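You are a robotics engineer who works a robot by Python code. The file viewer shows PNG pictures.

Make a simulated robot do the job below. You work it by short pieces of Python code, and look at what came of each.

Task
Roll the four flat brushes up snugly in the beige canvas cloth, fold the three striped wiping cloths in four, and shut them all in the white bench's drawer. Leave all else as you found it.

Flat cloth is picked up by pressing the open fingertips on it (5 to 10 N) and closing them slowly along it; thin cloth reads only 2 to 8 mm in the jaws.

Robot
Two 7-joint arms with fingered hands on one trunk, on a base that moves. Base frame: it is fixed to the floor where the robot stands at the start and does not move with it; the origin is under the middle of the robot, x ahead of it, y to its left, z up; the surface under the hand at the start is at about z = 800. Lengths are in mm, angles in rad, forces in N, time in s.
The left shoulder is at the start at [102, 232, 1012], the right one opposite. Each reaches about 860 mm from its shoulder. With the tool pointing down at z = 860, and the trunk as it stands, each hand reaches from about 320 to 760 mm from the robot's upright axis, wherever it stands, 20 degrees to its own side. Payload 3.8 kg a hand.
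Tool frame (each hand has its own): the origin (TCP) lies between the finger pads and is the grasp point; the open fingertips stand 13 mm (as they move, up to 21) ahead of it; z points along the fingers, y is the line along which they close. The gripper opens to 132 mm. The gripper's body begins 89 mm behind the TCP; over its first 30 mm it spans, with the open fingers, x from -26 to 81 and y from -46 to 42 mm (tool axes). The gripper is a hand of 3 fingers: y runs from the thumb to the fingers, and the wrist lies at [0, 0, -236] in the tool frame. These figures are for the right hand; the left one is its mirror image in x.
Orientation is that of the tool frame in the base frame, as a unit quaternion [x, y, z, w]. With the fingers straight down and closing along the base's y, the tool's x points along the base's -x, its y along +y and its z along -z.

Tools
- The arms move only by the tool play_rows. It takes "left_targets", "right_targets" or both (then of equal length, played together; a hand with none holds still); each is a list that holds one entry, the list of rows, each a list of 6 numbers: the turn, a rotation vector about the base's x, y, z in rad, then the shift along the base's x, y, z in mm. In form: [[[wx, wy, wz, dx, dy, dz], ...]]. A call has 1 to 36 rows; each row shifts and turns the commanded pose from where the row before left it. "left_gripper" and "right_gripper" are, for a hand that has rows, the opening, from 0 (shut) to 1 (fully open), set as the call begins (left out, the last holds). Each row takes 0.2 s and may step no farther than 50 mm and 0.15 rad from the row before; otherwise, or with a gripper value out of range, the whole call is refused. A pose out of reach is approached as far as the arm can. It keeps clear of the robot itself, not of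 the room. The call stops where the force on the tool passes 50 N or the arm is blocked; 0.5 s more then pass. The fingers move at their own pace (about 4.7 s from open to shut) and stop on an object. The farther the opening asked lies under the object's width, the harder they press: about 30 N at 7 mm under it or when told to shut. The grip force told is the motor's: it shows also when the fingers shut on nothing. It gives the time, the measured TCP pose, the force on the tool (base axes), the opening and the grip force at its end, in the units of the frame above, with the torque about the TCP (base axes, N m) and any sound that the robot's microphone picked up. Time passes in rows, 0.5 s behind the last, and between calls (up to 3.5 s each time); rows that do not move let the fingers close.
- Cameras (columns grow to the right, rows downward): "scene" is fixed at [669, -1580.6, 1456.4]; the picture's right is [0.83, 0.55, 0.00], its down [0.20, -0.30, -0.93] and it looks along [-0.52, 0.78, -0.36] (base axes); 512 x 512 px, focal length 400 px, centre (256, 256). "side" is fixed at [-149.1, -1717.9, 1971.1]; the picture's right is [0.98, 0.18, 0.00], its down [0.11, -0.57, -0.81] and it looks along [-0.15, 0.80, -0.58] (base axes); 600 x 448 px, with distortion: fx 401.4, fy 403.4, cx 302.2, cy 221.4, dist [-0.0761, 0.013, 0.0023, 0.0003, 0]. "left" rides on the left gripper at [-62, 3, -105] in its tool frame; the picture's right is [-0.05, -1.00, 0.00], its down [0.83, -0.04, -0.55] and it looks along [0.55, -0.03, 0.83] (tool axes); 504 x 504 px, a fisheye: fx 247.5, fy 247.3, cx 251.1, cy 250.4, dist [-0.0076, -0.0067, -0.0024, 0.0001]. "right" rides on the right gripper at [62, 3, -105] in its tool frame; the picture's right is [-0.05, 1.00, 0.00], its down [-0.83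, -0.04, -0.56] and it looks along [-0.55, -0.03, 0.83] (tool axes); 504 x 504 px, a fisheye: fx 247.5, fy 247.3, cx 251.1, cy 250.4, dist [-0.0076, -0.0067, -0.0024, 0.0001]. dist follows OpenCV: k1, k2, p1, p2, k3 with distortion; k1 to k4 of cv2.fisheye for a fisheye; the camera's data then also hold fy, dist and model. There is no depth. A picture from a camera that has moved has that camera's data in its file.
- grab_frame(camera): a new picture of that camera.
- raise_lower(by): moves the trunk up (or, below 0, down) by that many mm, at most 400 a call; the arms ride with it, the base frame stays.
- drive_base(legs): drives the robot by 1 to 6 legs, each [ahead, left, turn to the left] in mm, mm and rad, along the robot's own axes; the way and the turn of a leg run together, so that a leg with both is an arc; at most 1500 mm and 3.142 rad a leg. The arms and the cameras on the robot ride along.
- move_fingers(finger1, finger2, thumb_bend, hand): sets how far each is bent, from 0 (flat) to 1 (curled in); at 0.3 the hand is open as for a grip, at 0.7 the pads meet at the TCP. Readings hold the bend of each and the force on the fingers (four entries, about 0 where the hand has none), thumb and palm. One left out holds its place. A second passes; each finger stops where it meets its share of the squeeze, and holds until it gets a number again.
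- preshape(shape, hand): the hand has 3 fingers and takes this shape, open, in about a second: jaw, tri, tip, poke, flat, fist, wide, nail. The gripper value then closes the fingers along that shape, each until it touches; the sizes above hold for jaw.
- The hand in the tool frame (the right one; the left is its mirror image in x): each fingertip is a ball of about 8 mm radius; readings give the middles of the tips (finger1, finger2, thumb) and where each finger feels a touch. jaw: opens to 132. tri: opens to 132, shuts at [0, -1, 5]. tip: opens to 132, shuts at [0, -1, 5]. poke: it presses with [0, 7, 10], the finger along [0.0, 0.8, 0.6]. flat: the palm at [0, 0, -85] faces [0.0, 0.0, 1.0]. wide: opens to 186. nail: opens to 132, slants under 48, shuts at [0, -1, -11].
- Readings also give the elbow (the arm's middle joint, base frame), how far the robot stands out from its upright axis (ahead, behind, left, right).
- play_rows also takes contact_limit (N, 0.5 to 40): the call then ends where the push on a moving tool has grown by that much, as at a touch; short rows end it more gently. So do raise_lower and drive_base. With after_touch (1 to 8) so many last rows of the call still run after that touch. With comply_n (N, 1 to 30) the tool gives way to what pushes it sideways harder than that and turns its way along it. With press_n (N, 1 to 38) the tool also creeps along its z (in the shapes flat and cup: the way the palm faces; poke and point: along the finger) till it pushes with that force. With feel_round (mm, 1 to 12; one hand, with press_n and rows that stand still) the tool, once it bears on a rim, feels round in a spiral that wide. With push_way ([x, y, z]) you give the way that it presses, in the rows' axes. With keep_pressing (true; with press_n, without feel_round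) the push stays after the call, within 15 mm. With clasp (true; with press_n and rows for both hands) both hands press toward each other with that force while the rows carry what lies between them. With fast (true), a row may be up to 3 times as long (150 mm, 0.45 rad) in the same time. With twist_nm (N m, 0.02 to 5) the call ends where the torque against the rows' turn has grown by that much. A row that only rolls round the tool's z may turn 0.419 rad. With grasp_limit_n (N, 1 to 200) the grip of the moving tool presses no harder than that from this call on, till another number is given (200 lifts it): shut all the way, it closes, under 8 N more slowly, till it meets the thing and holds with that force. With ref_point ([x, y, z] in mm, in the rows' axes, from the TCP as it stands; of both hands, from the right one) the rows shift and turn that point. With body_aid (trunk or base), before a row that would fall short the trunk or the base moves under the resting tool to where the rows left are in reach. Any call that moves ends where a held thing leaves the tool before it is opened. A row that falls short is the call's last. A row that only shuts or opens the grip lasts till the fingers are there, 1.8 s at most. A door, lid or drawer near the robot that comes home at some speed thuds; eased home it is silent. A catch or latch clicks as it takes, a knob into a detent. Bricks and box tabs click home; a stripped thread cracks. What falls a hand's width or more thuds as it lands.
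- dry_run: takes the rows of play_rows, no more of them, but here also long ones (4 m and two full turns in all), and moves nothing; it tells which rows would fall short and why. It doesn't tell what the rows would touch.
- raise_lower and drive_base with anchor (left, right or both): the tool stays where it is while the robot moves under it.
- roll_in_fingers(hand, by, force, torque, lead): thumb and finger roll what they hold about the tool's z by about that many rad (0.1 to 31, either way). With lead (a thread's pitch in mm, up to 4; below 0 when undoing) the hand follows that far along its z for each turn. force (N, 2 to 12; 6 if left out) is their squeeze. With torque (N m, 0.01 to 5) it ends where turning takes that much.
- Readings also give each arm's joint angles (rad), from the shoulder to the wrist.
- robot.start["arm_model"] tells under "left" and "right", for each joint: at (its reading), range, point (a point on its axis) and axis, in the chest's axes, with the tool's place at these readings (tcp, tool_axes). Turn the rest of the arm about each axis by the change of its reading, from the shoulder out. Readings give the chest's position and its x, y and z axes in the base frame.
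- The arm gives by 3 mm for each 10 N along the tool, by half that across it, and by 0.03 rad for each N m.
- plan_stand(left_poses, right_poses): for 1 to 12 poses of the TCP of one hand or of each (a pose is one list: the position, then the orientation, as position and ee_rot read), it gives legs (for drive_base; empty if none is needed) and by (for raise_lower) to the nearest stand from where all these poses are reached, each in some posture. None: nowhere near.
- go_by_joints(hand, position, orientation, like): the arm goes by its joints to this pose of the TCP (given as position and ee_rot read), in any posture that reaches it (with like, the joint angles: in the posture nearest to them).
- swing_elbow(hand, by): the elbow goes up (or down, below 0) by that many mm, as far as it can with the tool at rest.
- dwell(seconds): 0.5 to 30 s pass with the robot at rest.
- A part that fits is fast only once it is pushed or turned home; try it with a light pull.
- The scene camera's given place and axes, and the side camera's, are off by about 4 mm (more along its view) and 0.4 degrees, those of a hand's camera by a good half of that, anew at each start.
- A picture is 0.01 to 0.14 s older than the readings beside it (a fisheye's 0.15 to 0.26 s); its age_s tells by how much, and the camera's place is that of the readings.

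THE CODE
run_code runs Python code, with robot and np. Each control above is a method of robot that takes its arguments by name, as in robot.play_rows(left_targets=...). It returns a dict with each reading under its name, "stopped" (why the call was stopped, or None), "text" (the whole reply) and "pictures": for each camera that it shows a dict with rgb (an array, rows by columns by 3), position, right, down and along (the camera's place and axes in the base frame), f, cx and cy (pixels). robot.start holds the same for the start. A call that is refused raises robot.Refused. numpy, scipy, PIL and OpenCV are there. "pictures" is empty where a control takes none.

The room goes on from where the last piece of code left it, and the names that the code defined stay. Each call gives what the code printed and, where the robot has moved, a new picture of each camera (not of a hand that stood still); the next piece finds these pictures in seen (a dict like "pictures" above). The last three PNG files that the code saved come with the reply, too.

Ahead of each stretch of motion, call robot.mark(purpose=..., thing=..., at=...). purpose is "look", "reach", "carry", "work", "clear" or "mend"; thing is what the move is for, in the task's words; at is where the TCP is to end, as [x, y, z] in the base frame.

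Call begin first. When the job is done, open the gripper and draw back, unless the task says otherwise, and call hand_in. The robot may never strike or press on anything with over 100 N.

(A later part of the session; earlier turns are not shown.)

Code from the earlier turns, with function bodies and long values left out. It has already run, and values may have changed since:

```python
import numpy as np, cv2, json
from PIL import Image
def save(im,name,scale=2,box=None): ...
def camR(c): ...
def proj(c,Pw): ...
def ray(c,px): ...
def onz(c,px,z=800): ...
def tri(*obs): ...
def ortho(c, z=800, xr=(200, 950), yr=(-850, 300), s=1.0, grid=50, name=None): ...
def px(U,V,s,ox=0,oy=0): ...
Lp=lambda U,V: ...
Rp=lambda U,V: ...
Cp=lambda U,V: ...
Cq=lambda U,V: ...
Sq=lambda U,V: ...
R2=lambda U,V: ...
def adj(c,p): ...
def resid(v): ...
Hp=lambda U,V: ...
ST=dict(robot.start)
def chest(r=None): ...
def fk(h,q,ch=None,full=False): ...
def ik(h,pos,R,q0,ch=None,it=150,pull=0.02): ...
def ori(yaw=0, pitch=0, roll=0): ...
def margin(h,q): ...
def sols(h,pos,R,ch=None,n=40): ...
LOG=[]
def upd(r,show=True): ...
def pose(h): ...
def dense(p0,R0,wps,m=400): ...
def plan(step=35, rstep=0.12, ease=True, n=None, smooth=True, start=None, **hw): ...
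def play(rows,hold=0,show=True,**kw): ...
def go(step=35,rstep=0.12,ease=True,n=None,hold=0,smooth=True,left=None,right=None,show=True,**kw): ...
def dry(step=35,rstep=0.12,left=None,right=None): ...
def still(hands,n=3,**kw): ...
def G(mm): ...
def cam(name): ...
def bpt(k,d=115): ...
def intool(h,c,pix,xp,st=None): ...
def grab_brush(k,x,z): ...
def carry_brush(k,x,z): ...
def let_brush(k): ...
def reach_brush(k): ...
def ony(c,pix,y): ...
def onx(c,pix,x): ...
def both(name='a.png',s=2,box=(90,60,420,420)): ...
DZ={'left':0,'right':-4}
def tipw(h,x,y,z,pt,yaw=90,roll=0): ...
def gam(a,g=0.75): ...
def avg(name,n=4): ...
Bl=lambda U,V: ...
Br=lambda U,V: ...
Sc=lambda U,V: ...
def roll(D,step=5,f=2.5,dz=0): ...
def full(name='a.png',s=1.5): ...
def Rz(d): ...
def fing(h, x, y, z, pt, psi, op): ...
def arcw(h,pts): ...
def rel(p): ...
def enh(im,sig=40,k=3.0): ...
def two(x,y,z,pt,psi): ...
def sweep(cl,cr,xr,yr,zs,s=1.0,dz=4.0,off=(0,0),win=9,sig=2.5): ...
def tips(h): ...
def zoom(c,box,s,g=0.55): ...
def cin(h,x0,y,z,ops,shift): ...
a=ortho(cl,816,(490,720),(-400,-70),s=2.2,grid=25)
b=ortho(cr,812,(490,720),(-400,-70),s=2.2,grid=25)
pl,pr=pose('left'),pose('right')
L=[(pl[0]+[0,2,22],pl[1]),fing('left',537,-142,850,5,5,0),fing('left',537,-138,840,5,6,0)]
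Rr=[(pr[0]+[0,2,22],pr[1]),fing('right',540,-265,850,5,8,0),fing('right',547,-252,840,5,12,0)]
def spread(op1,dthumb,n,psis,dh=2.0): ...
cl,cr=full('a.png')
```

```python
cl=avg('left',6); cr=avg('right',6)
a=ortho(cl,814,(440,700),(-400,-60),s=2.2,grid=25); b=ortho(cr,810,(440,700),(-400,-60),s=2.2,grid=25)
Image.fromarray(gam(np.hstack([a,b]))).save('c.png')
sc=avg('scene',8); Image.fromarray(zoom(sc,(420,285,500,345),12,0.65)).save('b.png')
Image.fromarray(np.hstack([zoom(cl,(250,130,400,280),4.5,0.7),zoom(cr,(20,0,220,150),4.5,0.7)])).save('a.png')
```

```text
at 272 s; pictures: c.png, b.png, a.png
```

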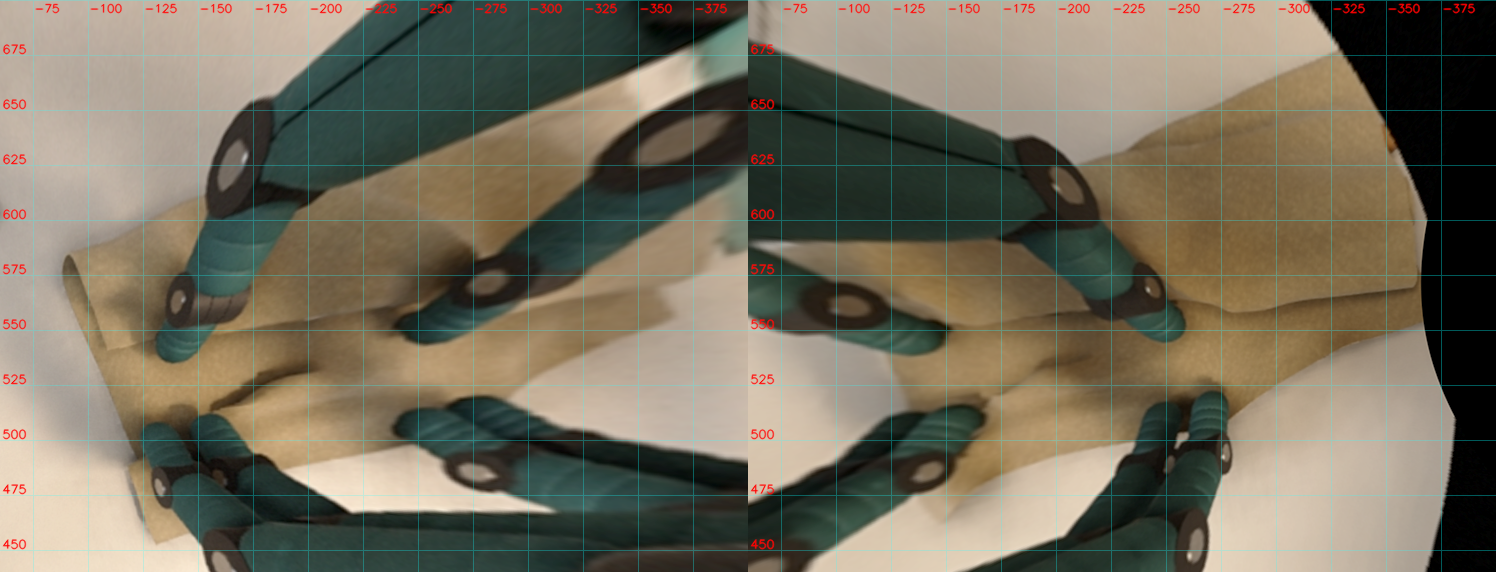

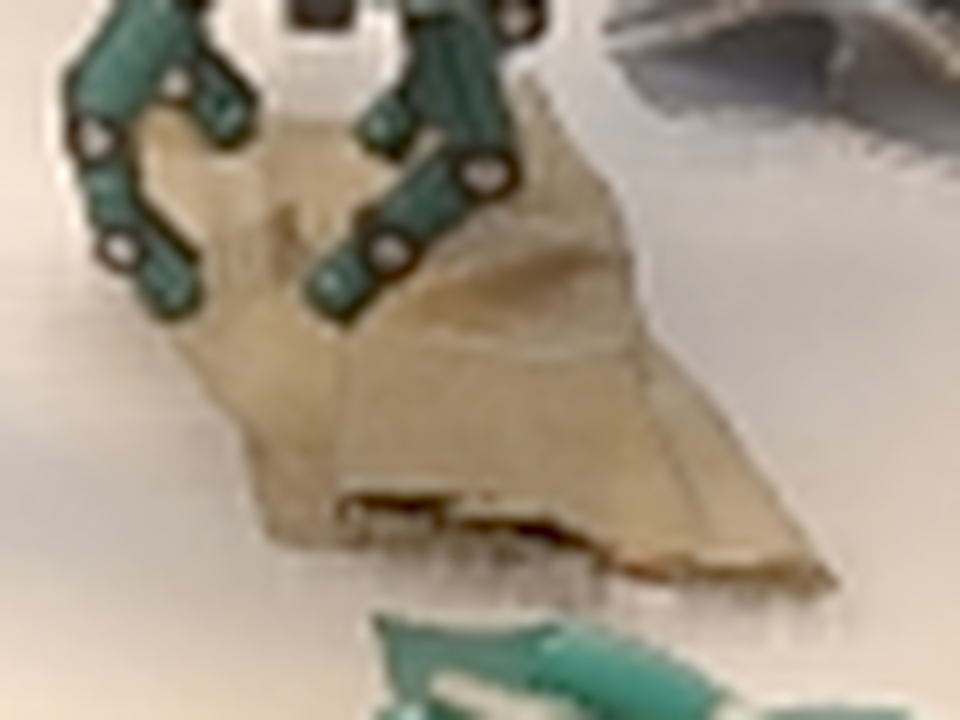

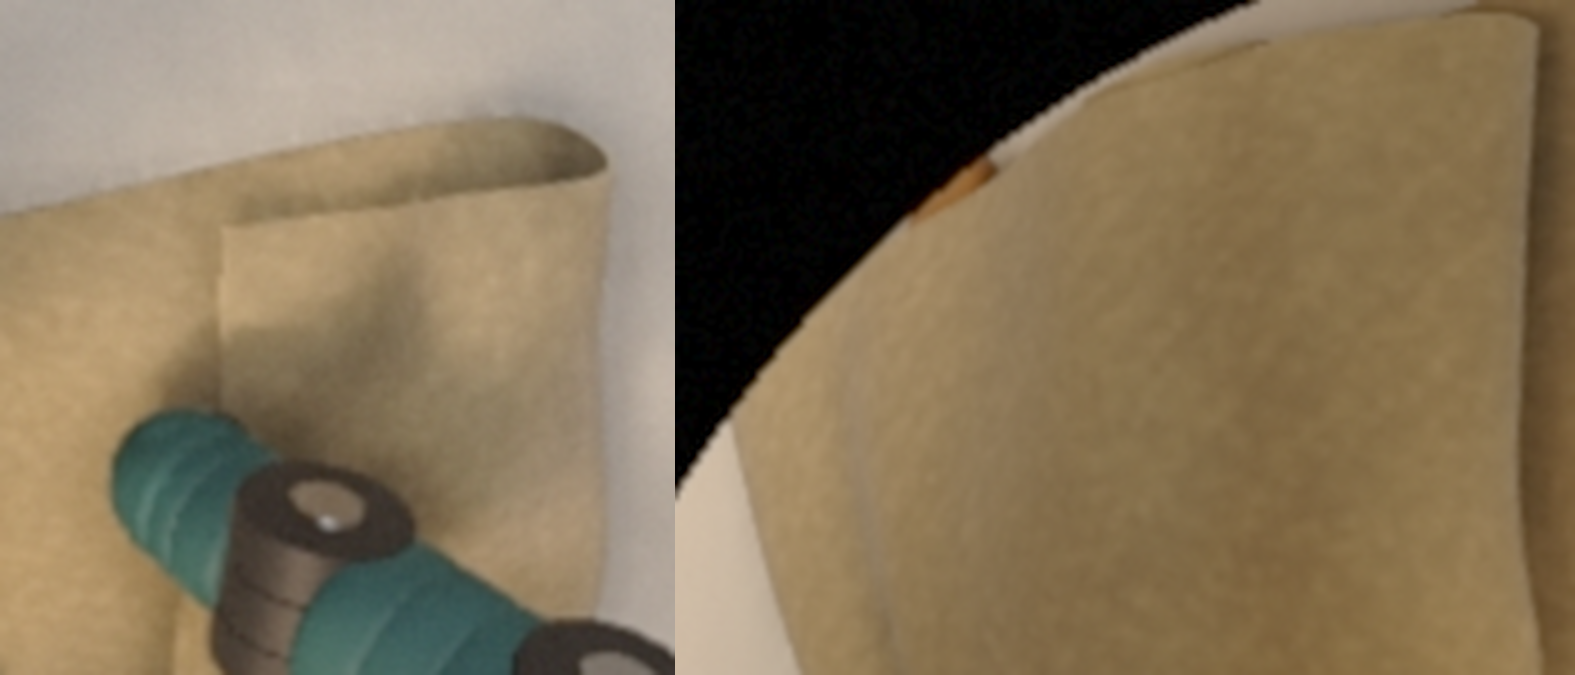

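```python
spread(72,0,9,{'right':8},dh=1.5)
robot.mark(purpose='mend',thing='beige canvas cloth',at=[480,-165,870])
pl,pr=pose('left'),pose('right')
go(left=[(pl[0]+[0,0,25],pl[1]),(np.array([490,-160,872]),Rz(12)@ori(90,0))],right=[(pr[0]+[0,0,25],pr[1]),(np.array([505,-320,868]),Rz(12)@ori(90,0))],n=9,left_gripper=G(28),right_gripper=G(28))
cl,cr=full('a.png')
a=ortho(cl,809,(420,700),(-410,-70),s=2.2,grid=25); b=ortho(cr,805,(420,700),(-410,-70),s=2.2,grid=25)
Image.fromarray(gam(np.hstack([a,b]))).save('c.png')
sc=avg('scene',4); Image.fromarray(zoom(sc,(400,280,500,345),10,0.65)).save('b.png')
```

```text
t=274.5 stop=None
 l p=[523.2, -140.2, 821.8] F=[0.4, -0.1, 5.0] open=29.9 g=0.1
 r p=[509.9, -256.3, 816.9] F=[2.0, 1.1, 5.7] open=69.9 g=0.1
right [[469.4, -273.6, 815.4], [468.3, -250.4, 815.0], [554.3, -250.0, 818.8]] [0.0, 0.0, 0.0, 0.1, 0.0, 0.0] [-0.1, 0.19, -0.03]
t=275.4 stop=stopped in row 3 (left hand): the held thing left the tool; the commanded pose is now the measured one
 l p=[522.4, -139.8, 844.7] F=[-0.2, 0.4, 0.2] open=25.8 g=0.1
 r p=[509.9, -257.6, 839.1] F=[-0.3, 0.4, -0.1] open=37.6 g=3.1
at 276 s; pictures: scene, right, left, side, a.png, c.png, b.png
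```

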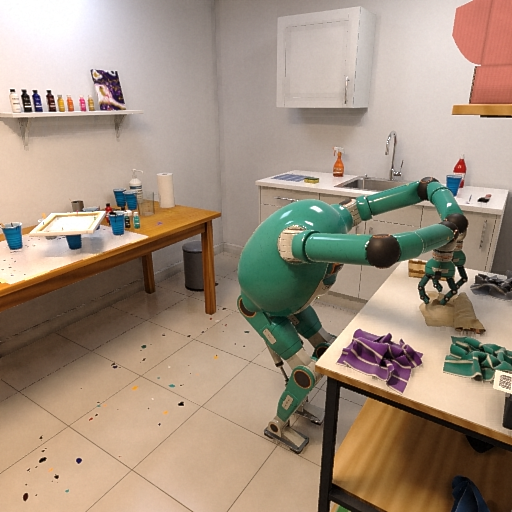

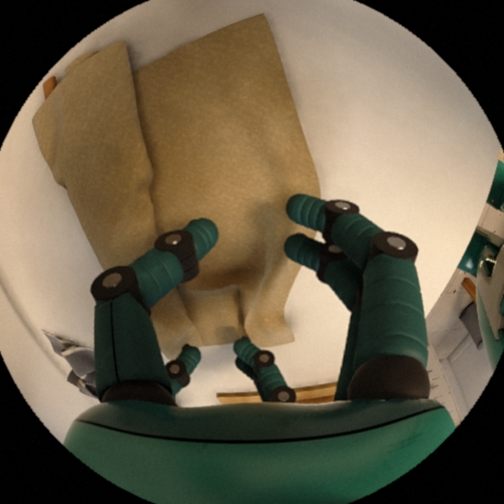

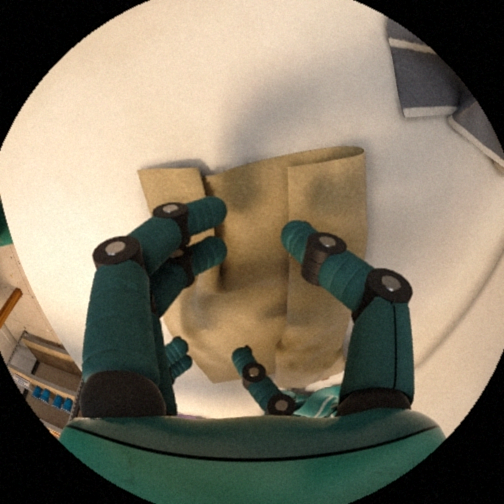

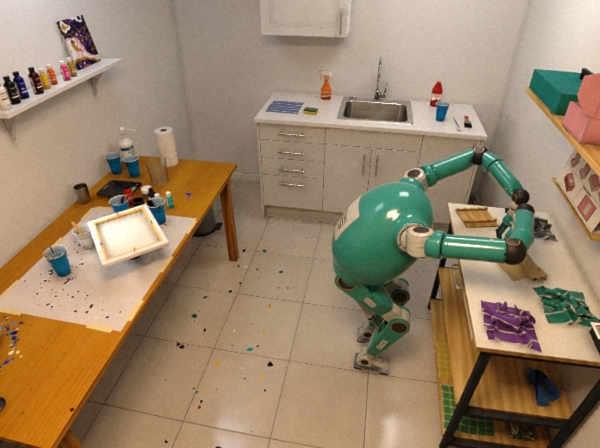

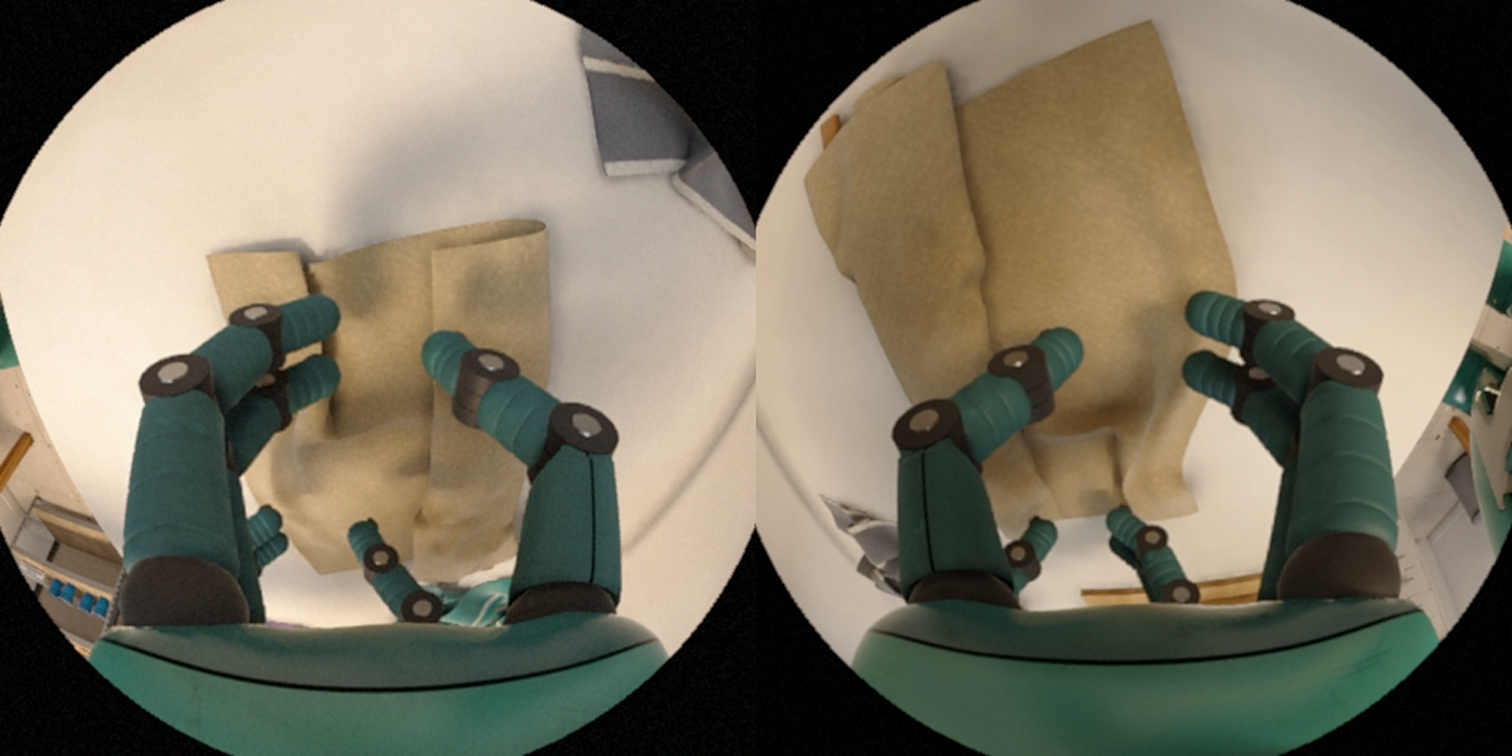

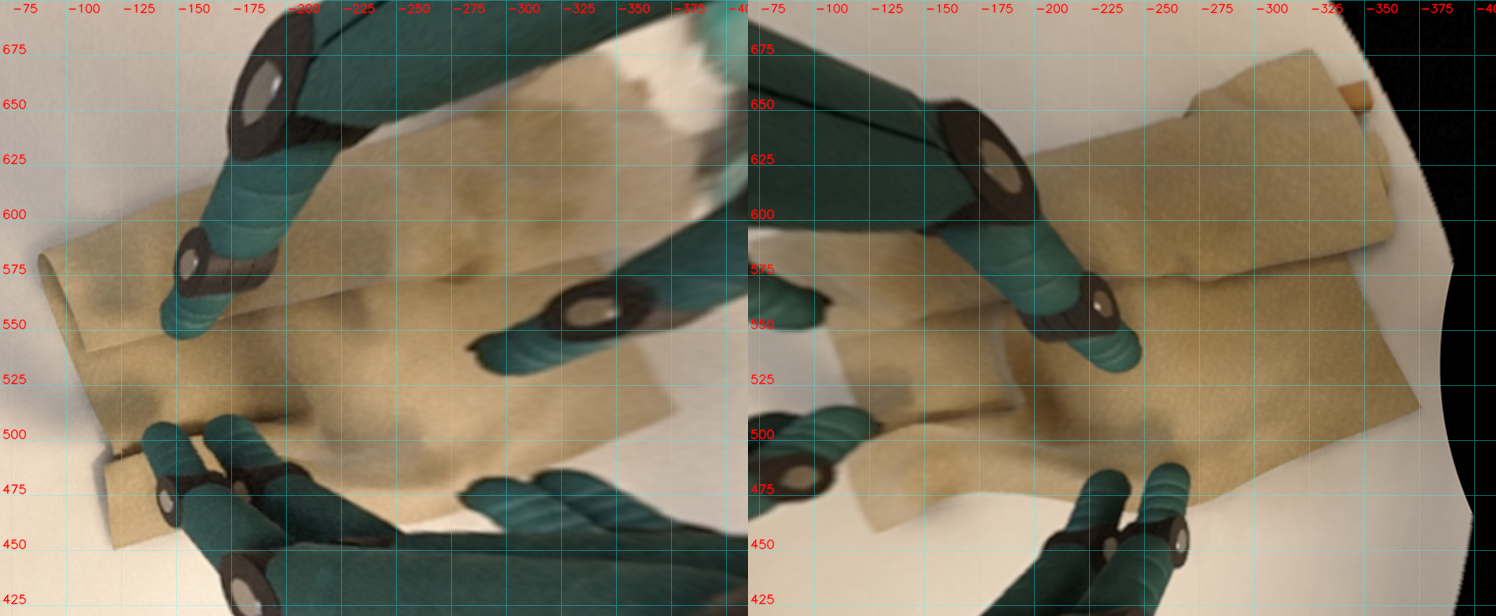

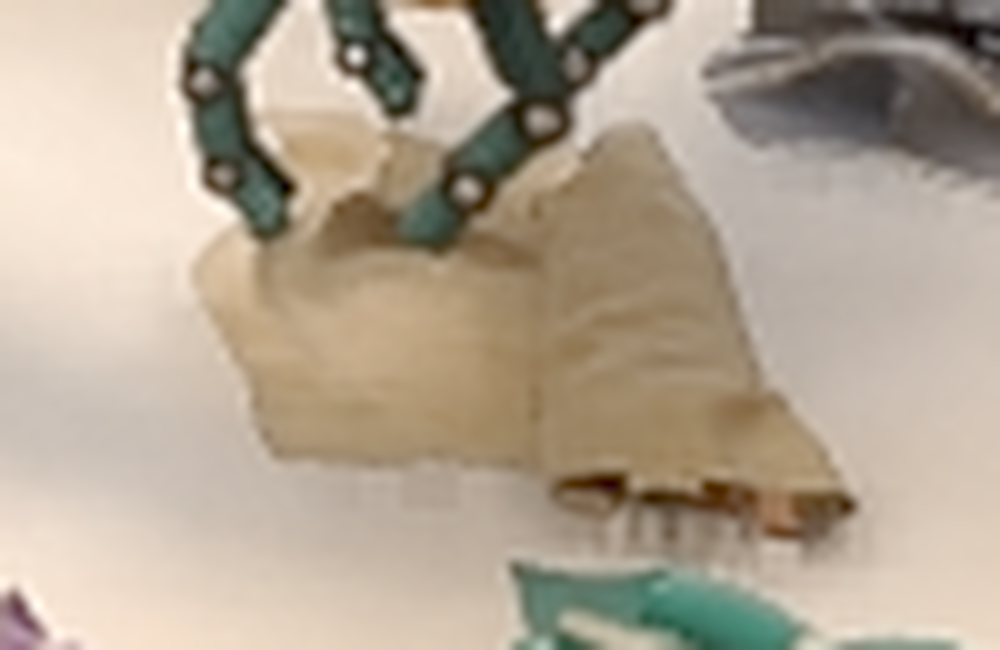

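```python
robot.mark(purpose='mend',thing='beige canvas cloth',at=[477,-157,820])
RL=Rz(15)@ori(90,0); RR=Rz(21)@ori(90,0)
go(left=[(np.array([495,-150,852]),Rz(11)@ori(90,1)),(np.array([477,-156,846]),RL),(np.array([477,-156,824]),RL)],right=[(np.array([509,-300,850]),Rz(15)@ori(90,1)),(np.array([507,-331,842]),RR),(np.array([507,-331,820]),RR)],step=16,left_gripper=G(16),right_gripper=G(16))
if not ST['stopped']:
    still(['left','right'],4,press_n=6)
    still(['left','right'],5,press_n=6,left_gripper=0,right_gripper=0,grasp_limit_n=25)
cl,cr=full('a.png')
U1=[((486,-152,860),12,2),((505,-143,920),5,12),((525,-139,965),1,22)]; U2=[((510,-331,856),16,2),((518,-333,916),7,12),((527,-334,961),1,22)]
mk=lambda U:[(np.array(p,float),Rz(ps)@ori(90,pt)) for p,ps,pt in U]
dry(left=mk(U1+[((535,-138,1050),0,33)]),right=mk(U2+[((535,-334,1046),0,33)]))
```

```text
t=277.8 stop=None
 l p=[477.2, -156.0, 823.5] F=[0.2, -0.3, 0.6] open=15.8 g=0.0
 r p=[507.2, -331.6, 820.5] F=[-0.1, 0.4, 0.1] open=17.7 g=0.1
t=279.1 stop=None
 l p=[477.5, -155.6, 820.3] F=[0.5, 0.5, 6.7] open=16.3 g=0.0
 r p=[507.8, -330.8, 815.7] F=[0.8, -0.1, 7.8] open=16.5 g=0.1
t=283.2 stop=None
 l p=[476.4, -156.1, 818.2] F=[-0.5, -0.6, 4.4] open=0.0 g=24.8
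 r p=[506.7, -330.9, 813.5] F=[-1.5, 0.9, 6.5] open=0.0 g=25.0
9 rows: every row is in reach
left fingertips at the last pose, as now bent (base frame): [[540.0, -126.0, 1047.0], [540.0, -150.0, 1047.0], [535.0, -138.0, 1046.0]]
right fingertips at the last pose, as now bent (base frame): [[538.0, -346.0, 1041.0], [539.0, -322.0, 1042.0], [536.0, -334.0, 1042.0]]
at 283 s; pictures: scene, right, left, side, a.png
```

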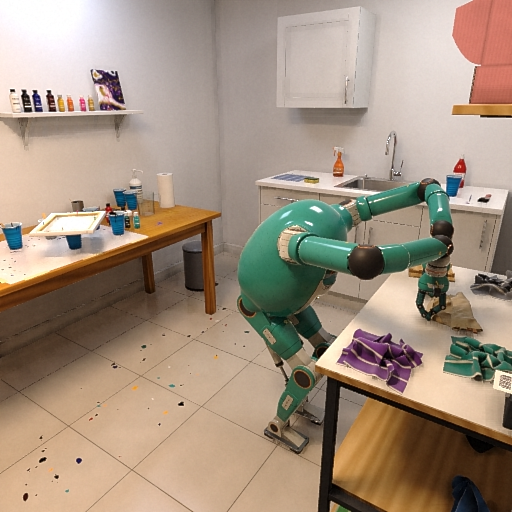

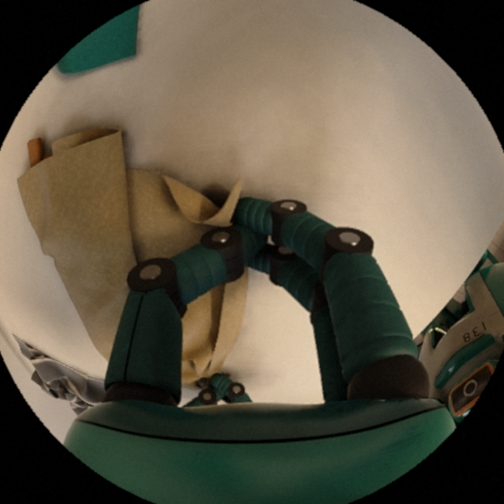

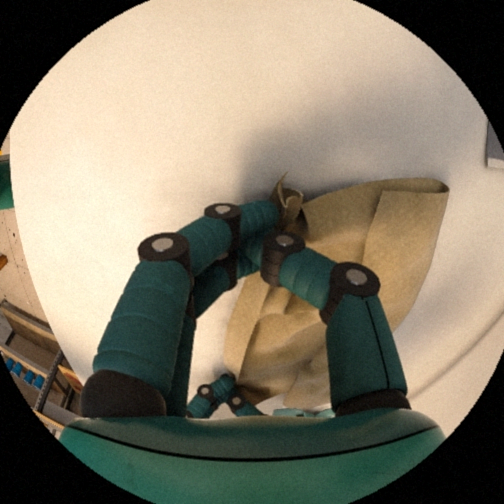

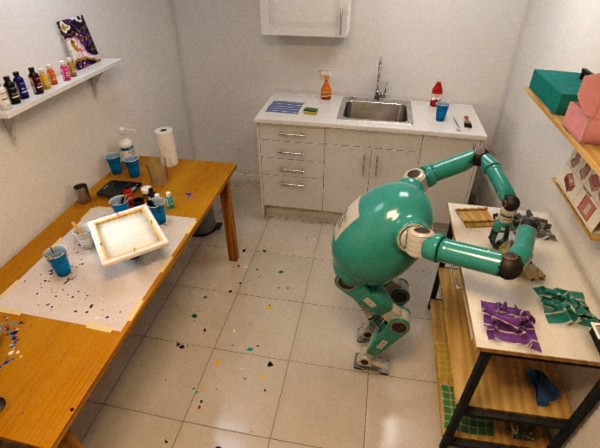

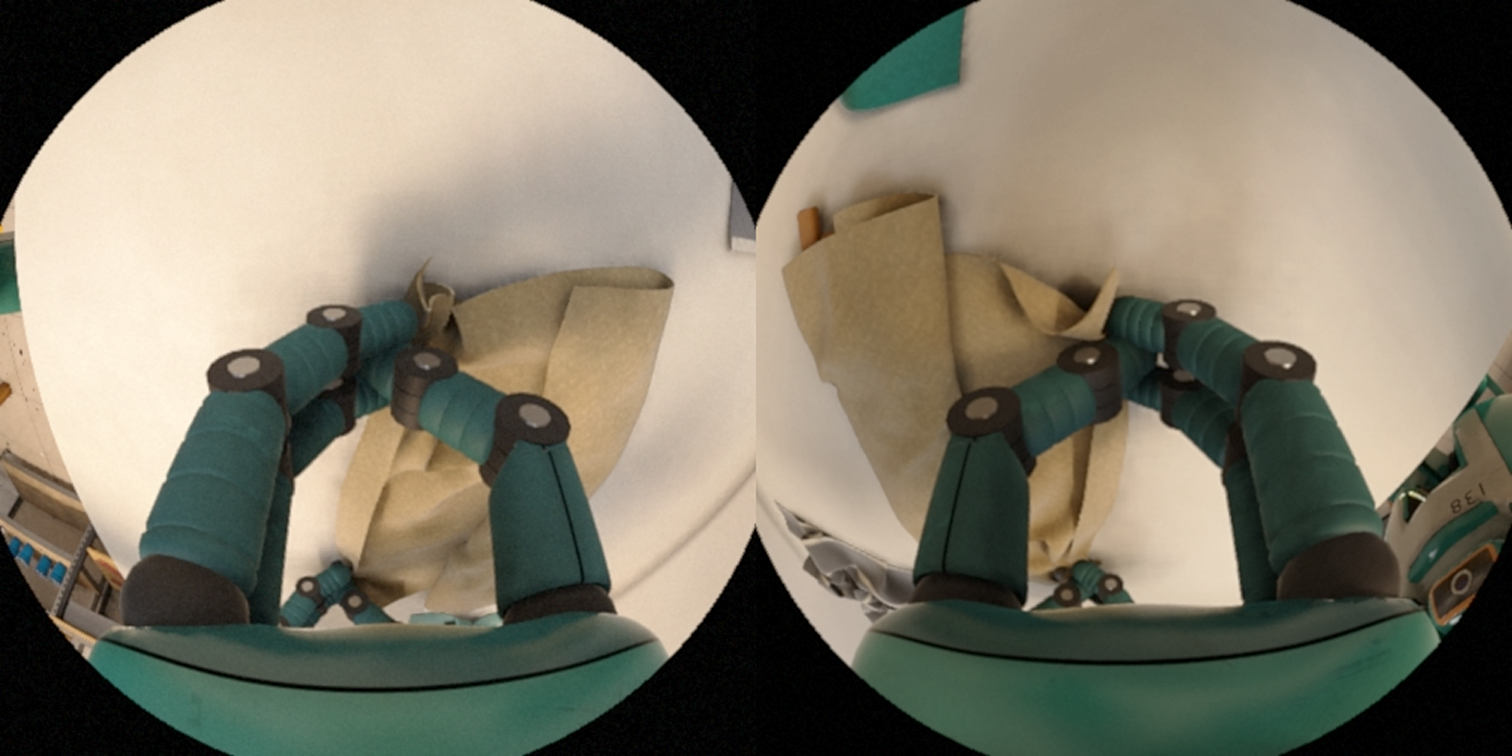

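```python
robot.mark(purpose='mend',thing='beige canvas cloth',at=[525,-141,965])
U1=[((486,-153,860),12,2),((505,-146,920),5,12),((525,-142,965),1,22)]; U2=[((510,-331,856),16,2),((518,-331,916),7,12),((527,-331,961),1,22)]
go(left=mk(U1),right=mk(U2),step=15)
cl,cr=full('a.png')
sc=avg('scene',4); Image.fromarray(zoom(sc,(400,245,500,345),9,0.65)).save('b.png')
sd=avg('side',4); Image.fromarray(zoom(sd,(480,210,570,300),9,0.65)).save('c.png')
```

```text
t=286.3 stop=None
 l p=[525.0, -142.0, 962.5] F=[-0.1, 0.0, 0.6] open=0.0 g=5.1
 r p=[527.9, -331.2, 958.6] F=[-0.4, 0.4, -0.2] open=0.0 g=2.6
at 287 s; pictures: scene, right, left, side, a.png, b.png, c.png
```

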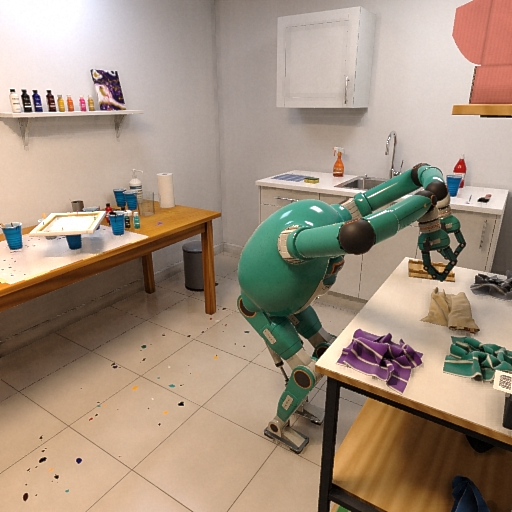

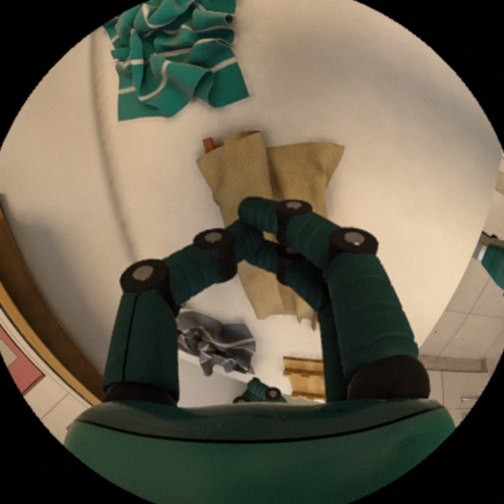

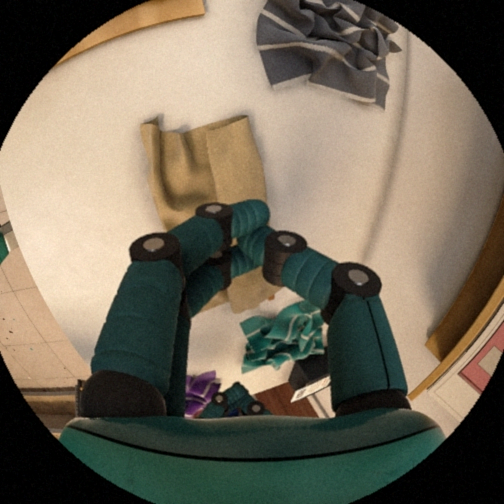

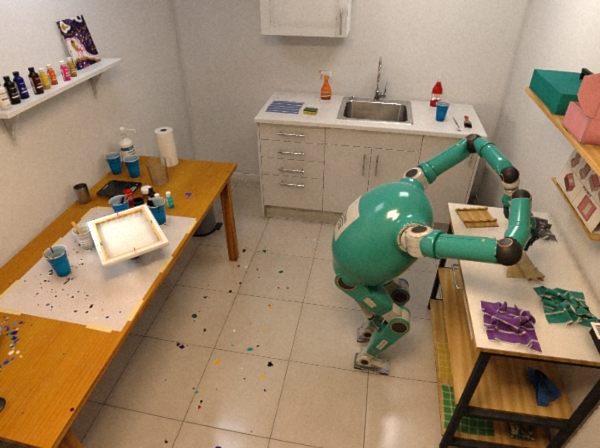

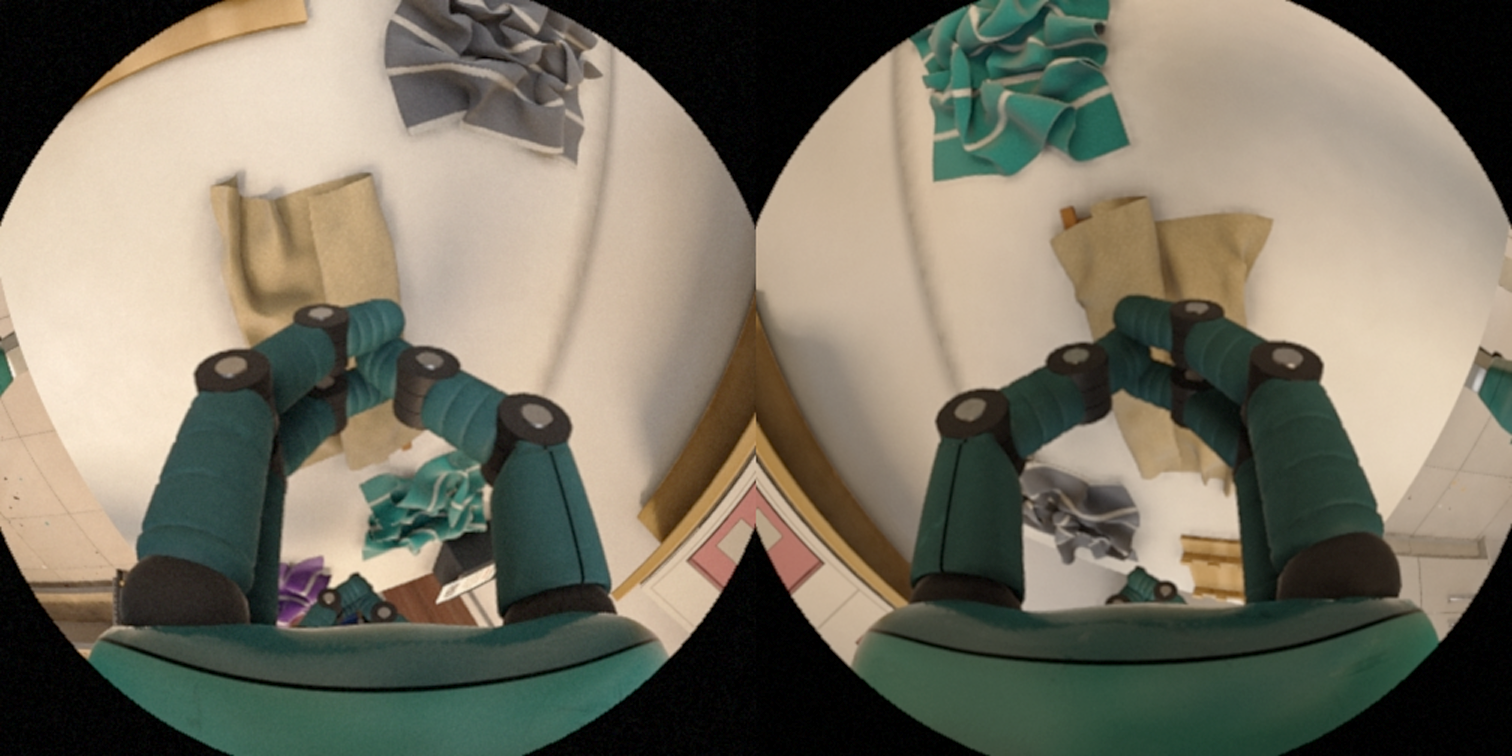

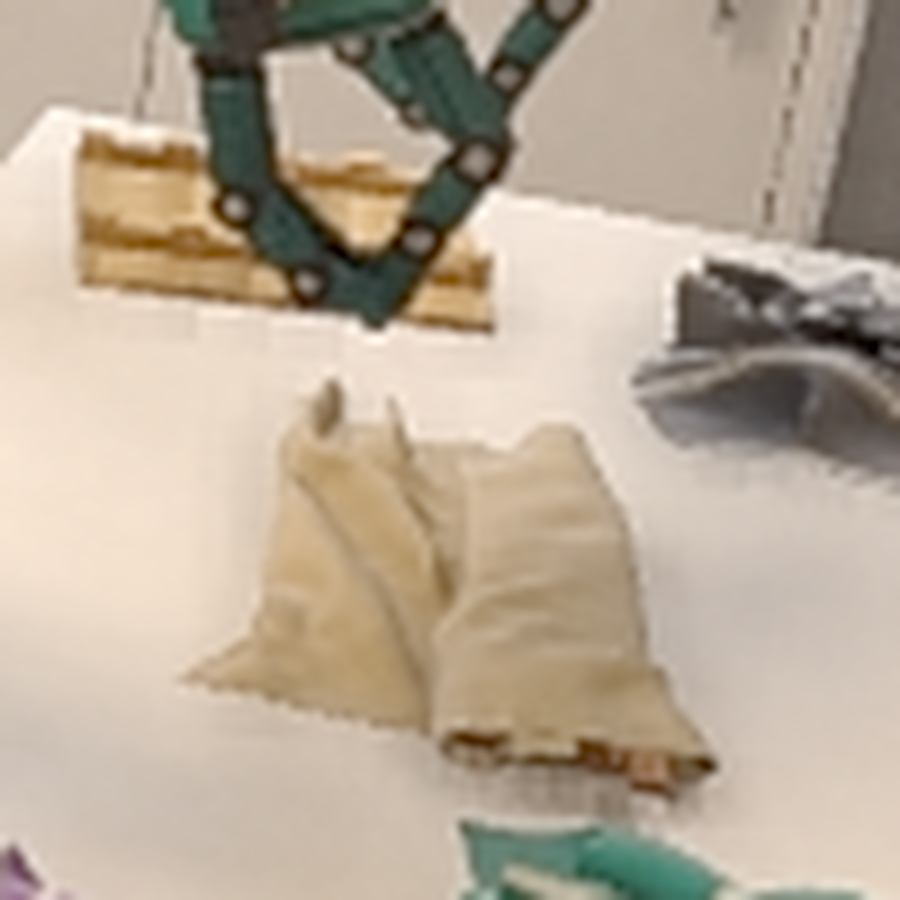

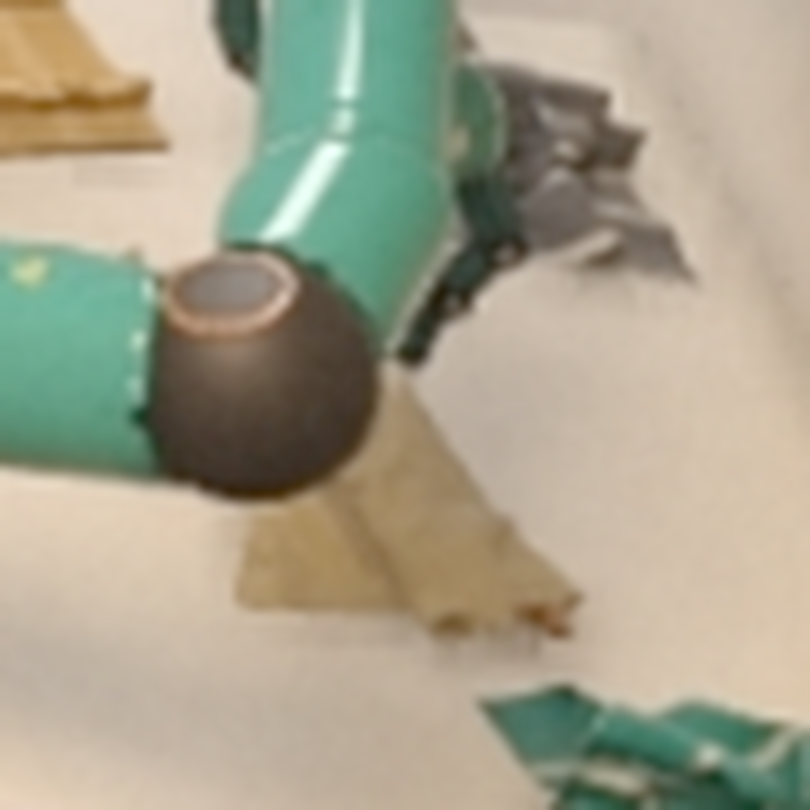

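```python
for l in LOG[-3:]:
    print(l['clock'],l['left_fingertips'],l['left_bend'],l['right_fingertips'],l['right_bend'])
for i in (24,31,35,60,61):
    l=LOG[i]; print(i,l['left_fingertips'],l['left_bend'],l['right_fingertips'],l['right_bend'])
print(LOG[-1]['text'][:1500])
cl=avg('left',6); cr=avg('right',6)
a=ortho(cl,812,(430,700),(-410,-60),s=2.1,grid=25); b=ortho(cr,808,(430,700),(-410,-60),s=2.1,grid=25)
Image.fromarray(gam(np.hstack([a,b]))).save('c.png')
```

```text
279.1 [[-12.1, 16.3, 5.1], [11.2, 16.0, 5.0], [-0.3, -16.5, 4.2]] [0.65, 0.65, 0.65] [[11.6, 15.3, 5.2], [-12.0, 16.2, 4.5], [0.2, -16.2, 4.0]] [0.65, 0.65, 0.65]
283.2 [[-11.8, -3.2, 2.9], [12.1, -3.3, 3.6], [-0.1, 0.9, 1.3]] [0.74, 0.74, 0.71] [[11.5, -0.6, 2.5], [-11.8, -2.5, 2.9], [0.3, 0.3, 0.4]] [0.74, 0.74, 0.73]
286.3 [[-11.4, 1.2, 3.9], [12.3, -0.3, 4.4], [-0.2, 0.3, 2.0]] [0.73, 0.73, 0.71] [[12.5, 0.9, 2.8], [-12.8, 1.5, 4.6], [0.1, -2.8, 0.1]] [0.73, 0.73, 0.72]
24 [[-11.9, 2.4, 5.2], [11.8, 5.4, 4.7], [-0.1, -6.5, 4.1]] [0.72, 0.71, 0.7] [[12.0, 3.3, 5.0], [-12.6, 3.7, 5.0], [-0.5, -6.3, 3.8]] [0.72, 0.72, 0.7]
31 [[-11.6, 24.8, 5.5], [12.1, 24.4, 5.1], [0.1, -26.3, 3.6]] [0.6, 0.6, 0.6] [[11.9, 6.1, 5.4], [-12.1, 4.8, 6.2], [0.7, -5.8, 5.4]] [0.71, 0.71, 0.7]
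35 [[-12.5, 4.1, 6.2], [12.5, 8.9, 4.5], [0.0, -7.2, 5.4]] [0.71, 0.7, 0.7] [[11.9, 6.1, 5.4], [-12.1, 4.8, 6.2], [0.3, -4.9, 5.0]] [0.71, 0.71, 0.7]
60 [[-12.4, 1.4, 5.1], [11.6, 3.0, 4.1], [0.1, -8.2, 4.2]] [0.72, 0.72, 0.71] [[12.4, 4.0, 6.3], [-12.1, 5.0, 5.8], [-0.1, -6.7, 4.0]] [0.71, 0.71, 0.7]
61 [[-12.4, 1.4, 5.1], [12.1, 3.0, 5.1], [0.6, -7.8, 4.2]] [0.72, 0.72, 0.71] [[12.4, 4.0, 6.3], [-12.1, 5.0, 5.8], [-0.1, -6.7, 4.0]] [0.71, 0.71, 0.7]
clock: 286.3
left_position: [525.0, -142.0, 962.5]
left_ee_rot: [0.701, -0.687, 0.133, -0.137]
left_force: [-0.1, 0.0, 0.6]
left_wrist_torque: [-0.01, 0.03, 0.0]
left_opening: 0.0
left_grasp_force: 5.1
left_shape: jaw
left_bend: [0.73, 0.73, 0.71]
left_finger forces: [0.1, 0.0, 0.0, 0.0, 0.1, 0.1]
left_fingertips: [[-11.4, 1.2, 3.9], [12.3, -0.3, 4.4], [-0.2, 0.3, 2.0]]
left_joint angles: [2.66, 1.054, -1.628, 1.848, -1.407, 1.424, 1.353]
left_elbow: [331.0, 135.8, 1183.1]
right_position: [527.9, -331.2, 958.6]
right_ee_rot: [0.7, -0.689, 0.133, -0.134]
right_force: [-0.4, 0.4, -0.2]
right_wrist_torque: [-0.08, -0.07, -0.03]
right_opening: 0.0
right_grasp_force: 2.6
right_shape: jaw
right_bend: [0.73, 0.73, 0.72]
right_finger forces: [0.0, 0.0, 0.1, 0.0, 0.0, 0.1]
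right_fingertips: [[12.5, 0.9, 2.8], [-12.8, 1.5, 4.6], [0.1, -2.8, 0.1]]
right_joint angles: [2.405, 1.138, -1.316, 1.887, 1.621, -1.59, -1.871]
right_elbow: [340.1, -609.1, 1129.0]
left joints allow a turn about the tool's z of: [4.363, -1.745]
right joints allow a turn about the tool's z of: [4.887, -1.047]
trunk travel left (down, up): [-300.0, 182.0]
robot x, y, heading: [-18.2, -222.0, -0.001]
stands out: [580.0, 290.0, 420.0, 450.0]
chest position: [36.5, -218.8, 1001.2]
chest axes: [[0.843, -0.0027, -0.538], [0.0033, 1.0, 0.0001], [0.538, -0.0018, 0.843]]
at 287 s; pictures: c.png
```

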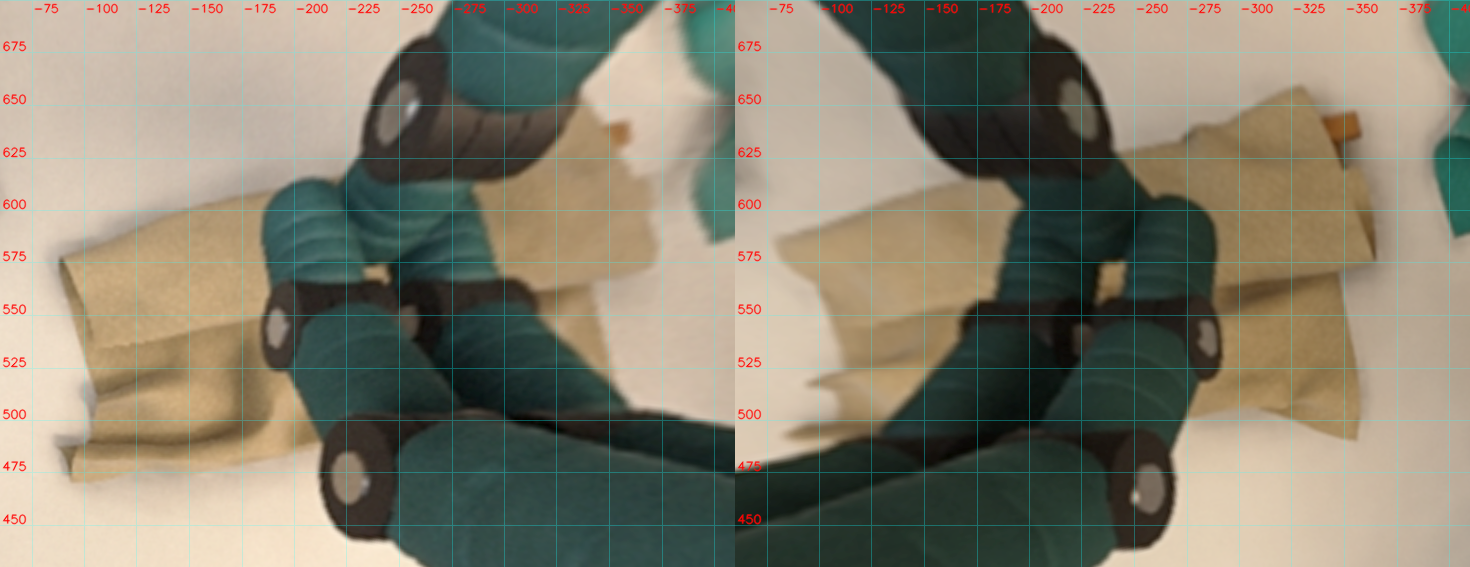

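```python
robot.mark(purpose='mend',thing='beige canvas cloth',at=[487,-140,858])
go(left=[(np.array([487,-140,858.]),Rz(6)@ori(90,0))],right=[(np.array([519,-322,850.]),Rz(0)@ori(90,0))],step=25,left_gripper=G(30),right_gripper=G(30))
cl,cr=full('a.png')
a=ortho(cl,812,(430,700),(-410,-60),s=2.1,grid=25); b=ortho(cr,806,(430,700),(-410,-60),s=2.1,grid=25)
Image.fromarray(gam(np.hstack([a,b]))).save('c.png')
def holding(h):
    t=ST[h+'_fingertips']; return round((t[0][1]+t[1][1])/2-t[2][1],1)
```

```text
t=288.5 stop=None
 l p=[487.7, -140.1, 857.8] F=[-0.1, 0.0, 0.6] open=30.3 g=0.1
 r p=[518.5, -321.4, 849.2] F=[-0.3, 0.4, -0.1] open=30.9 g=0.1
at 289 s; pictures: scene, right, left, side, a.png, c.png
```

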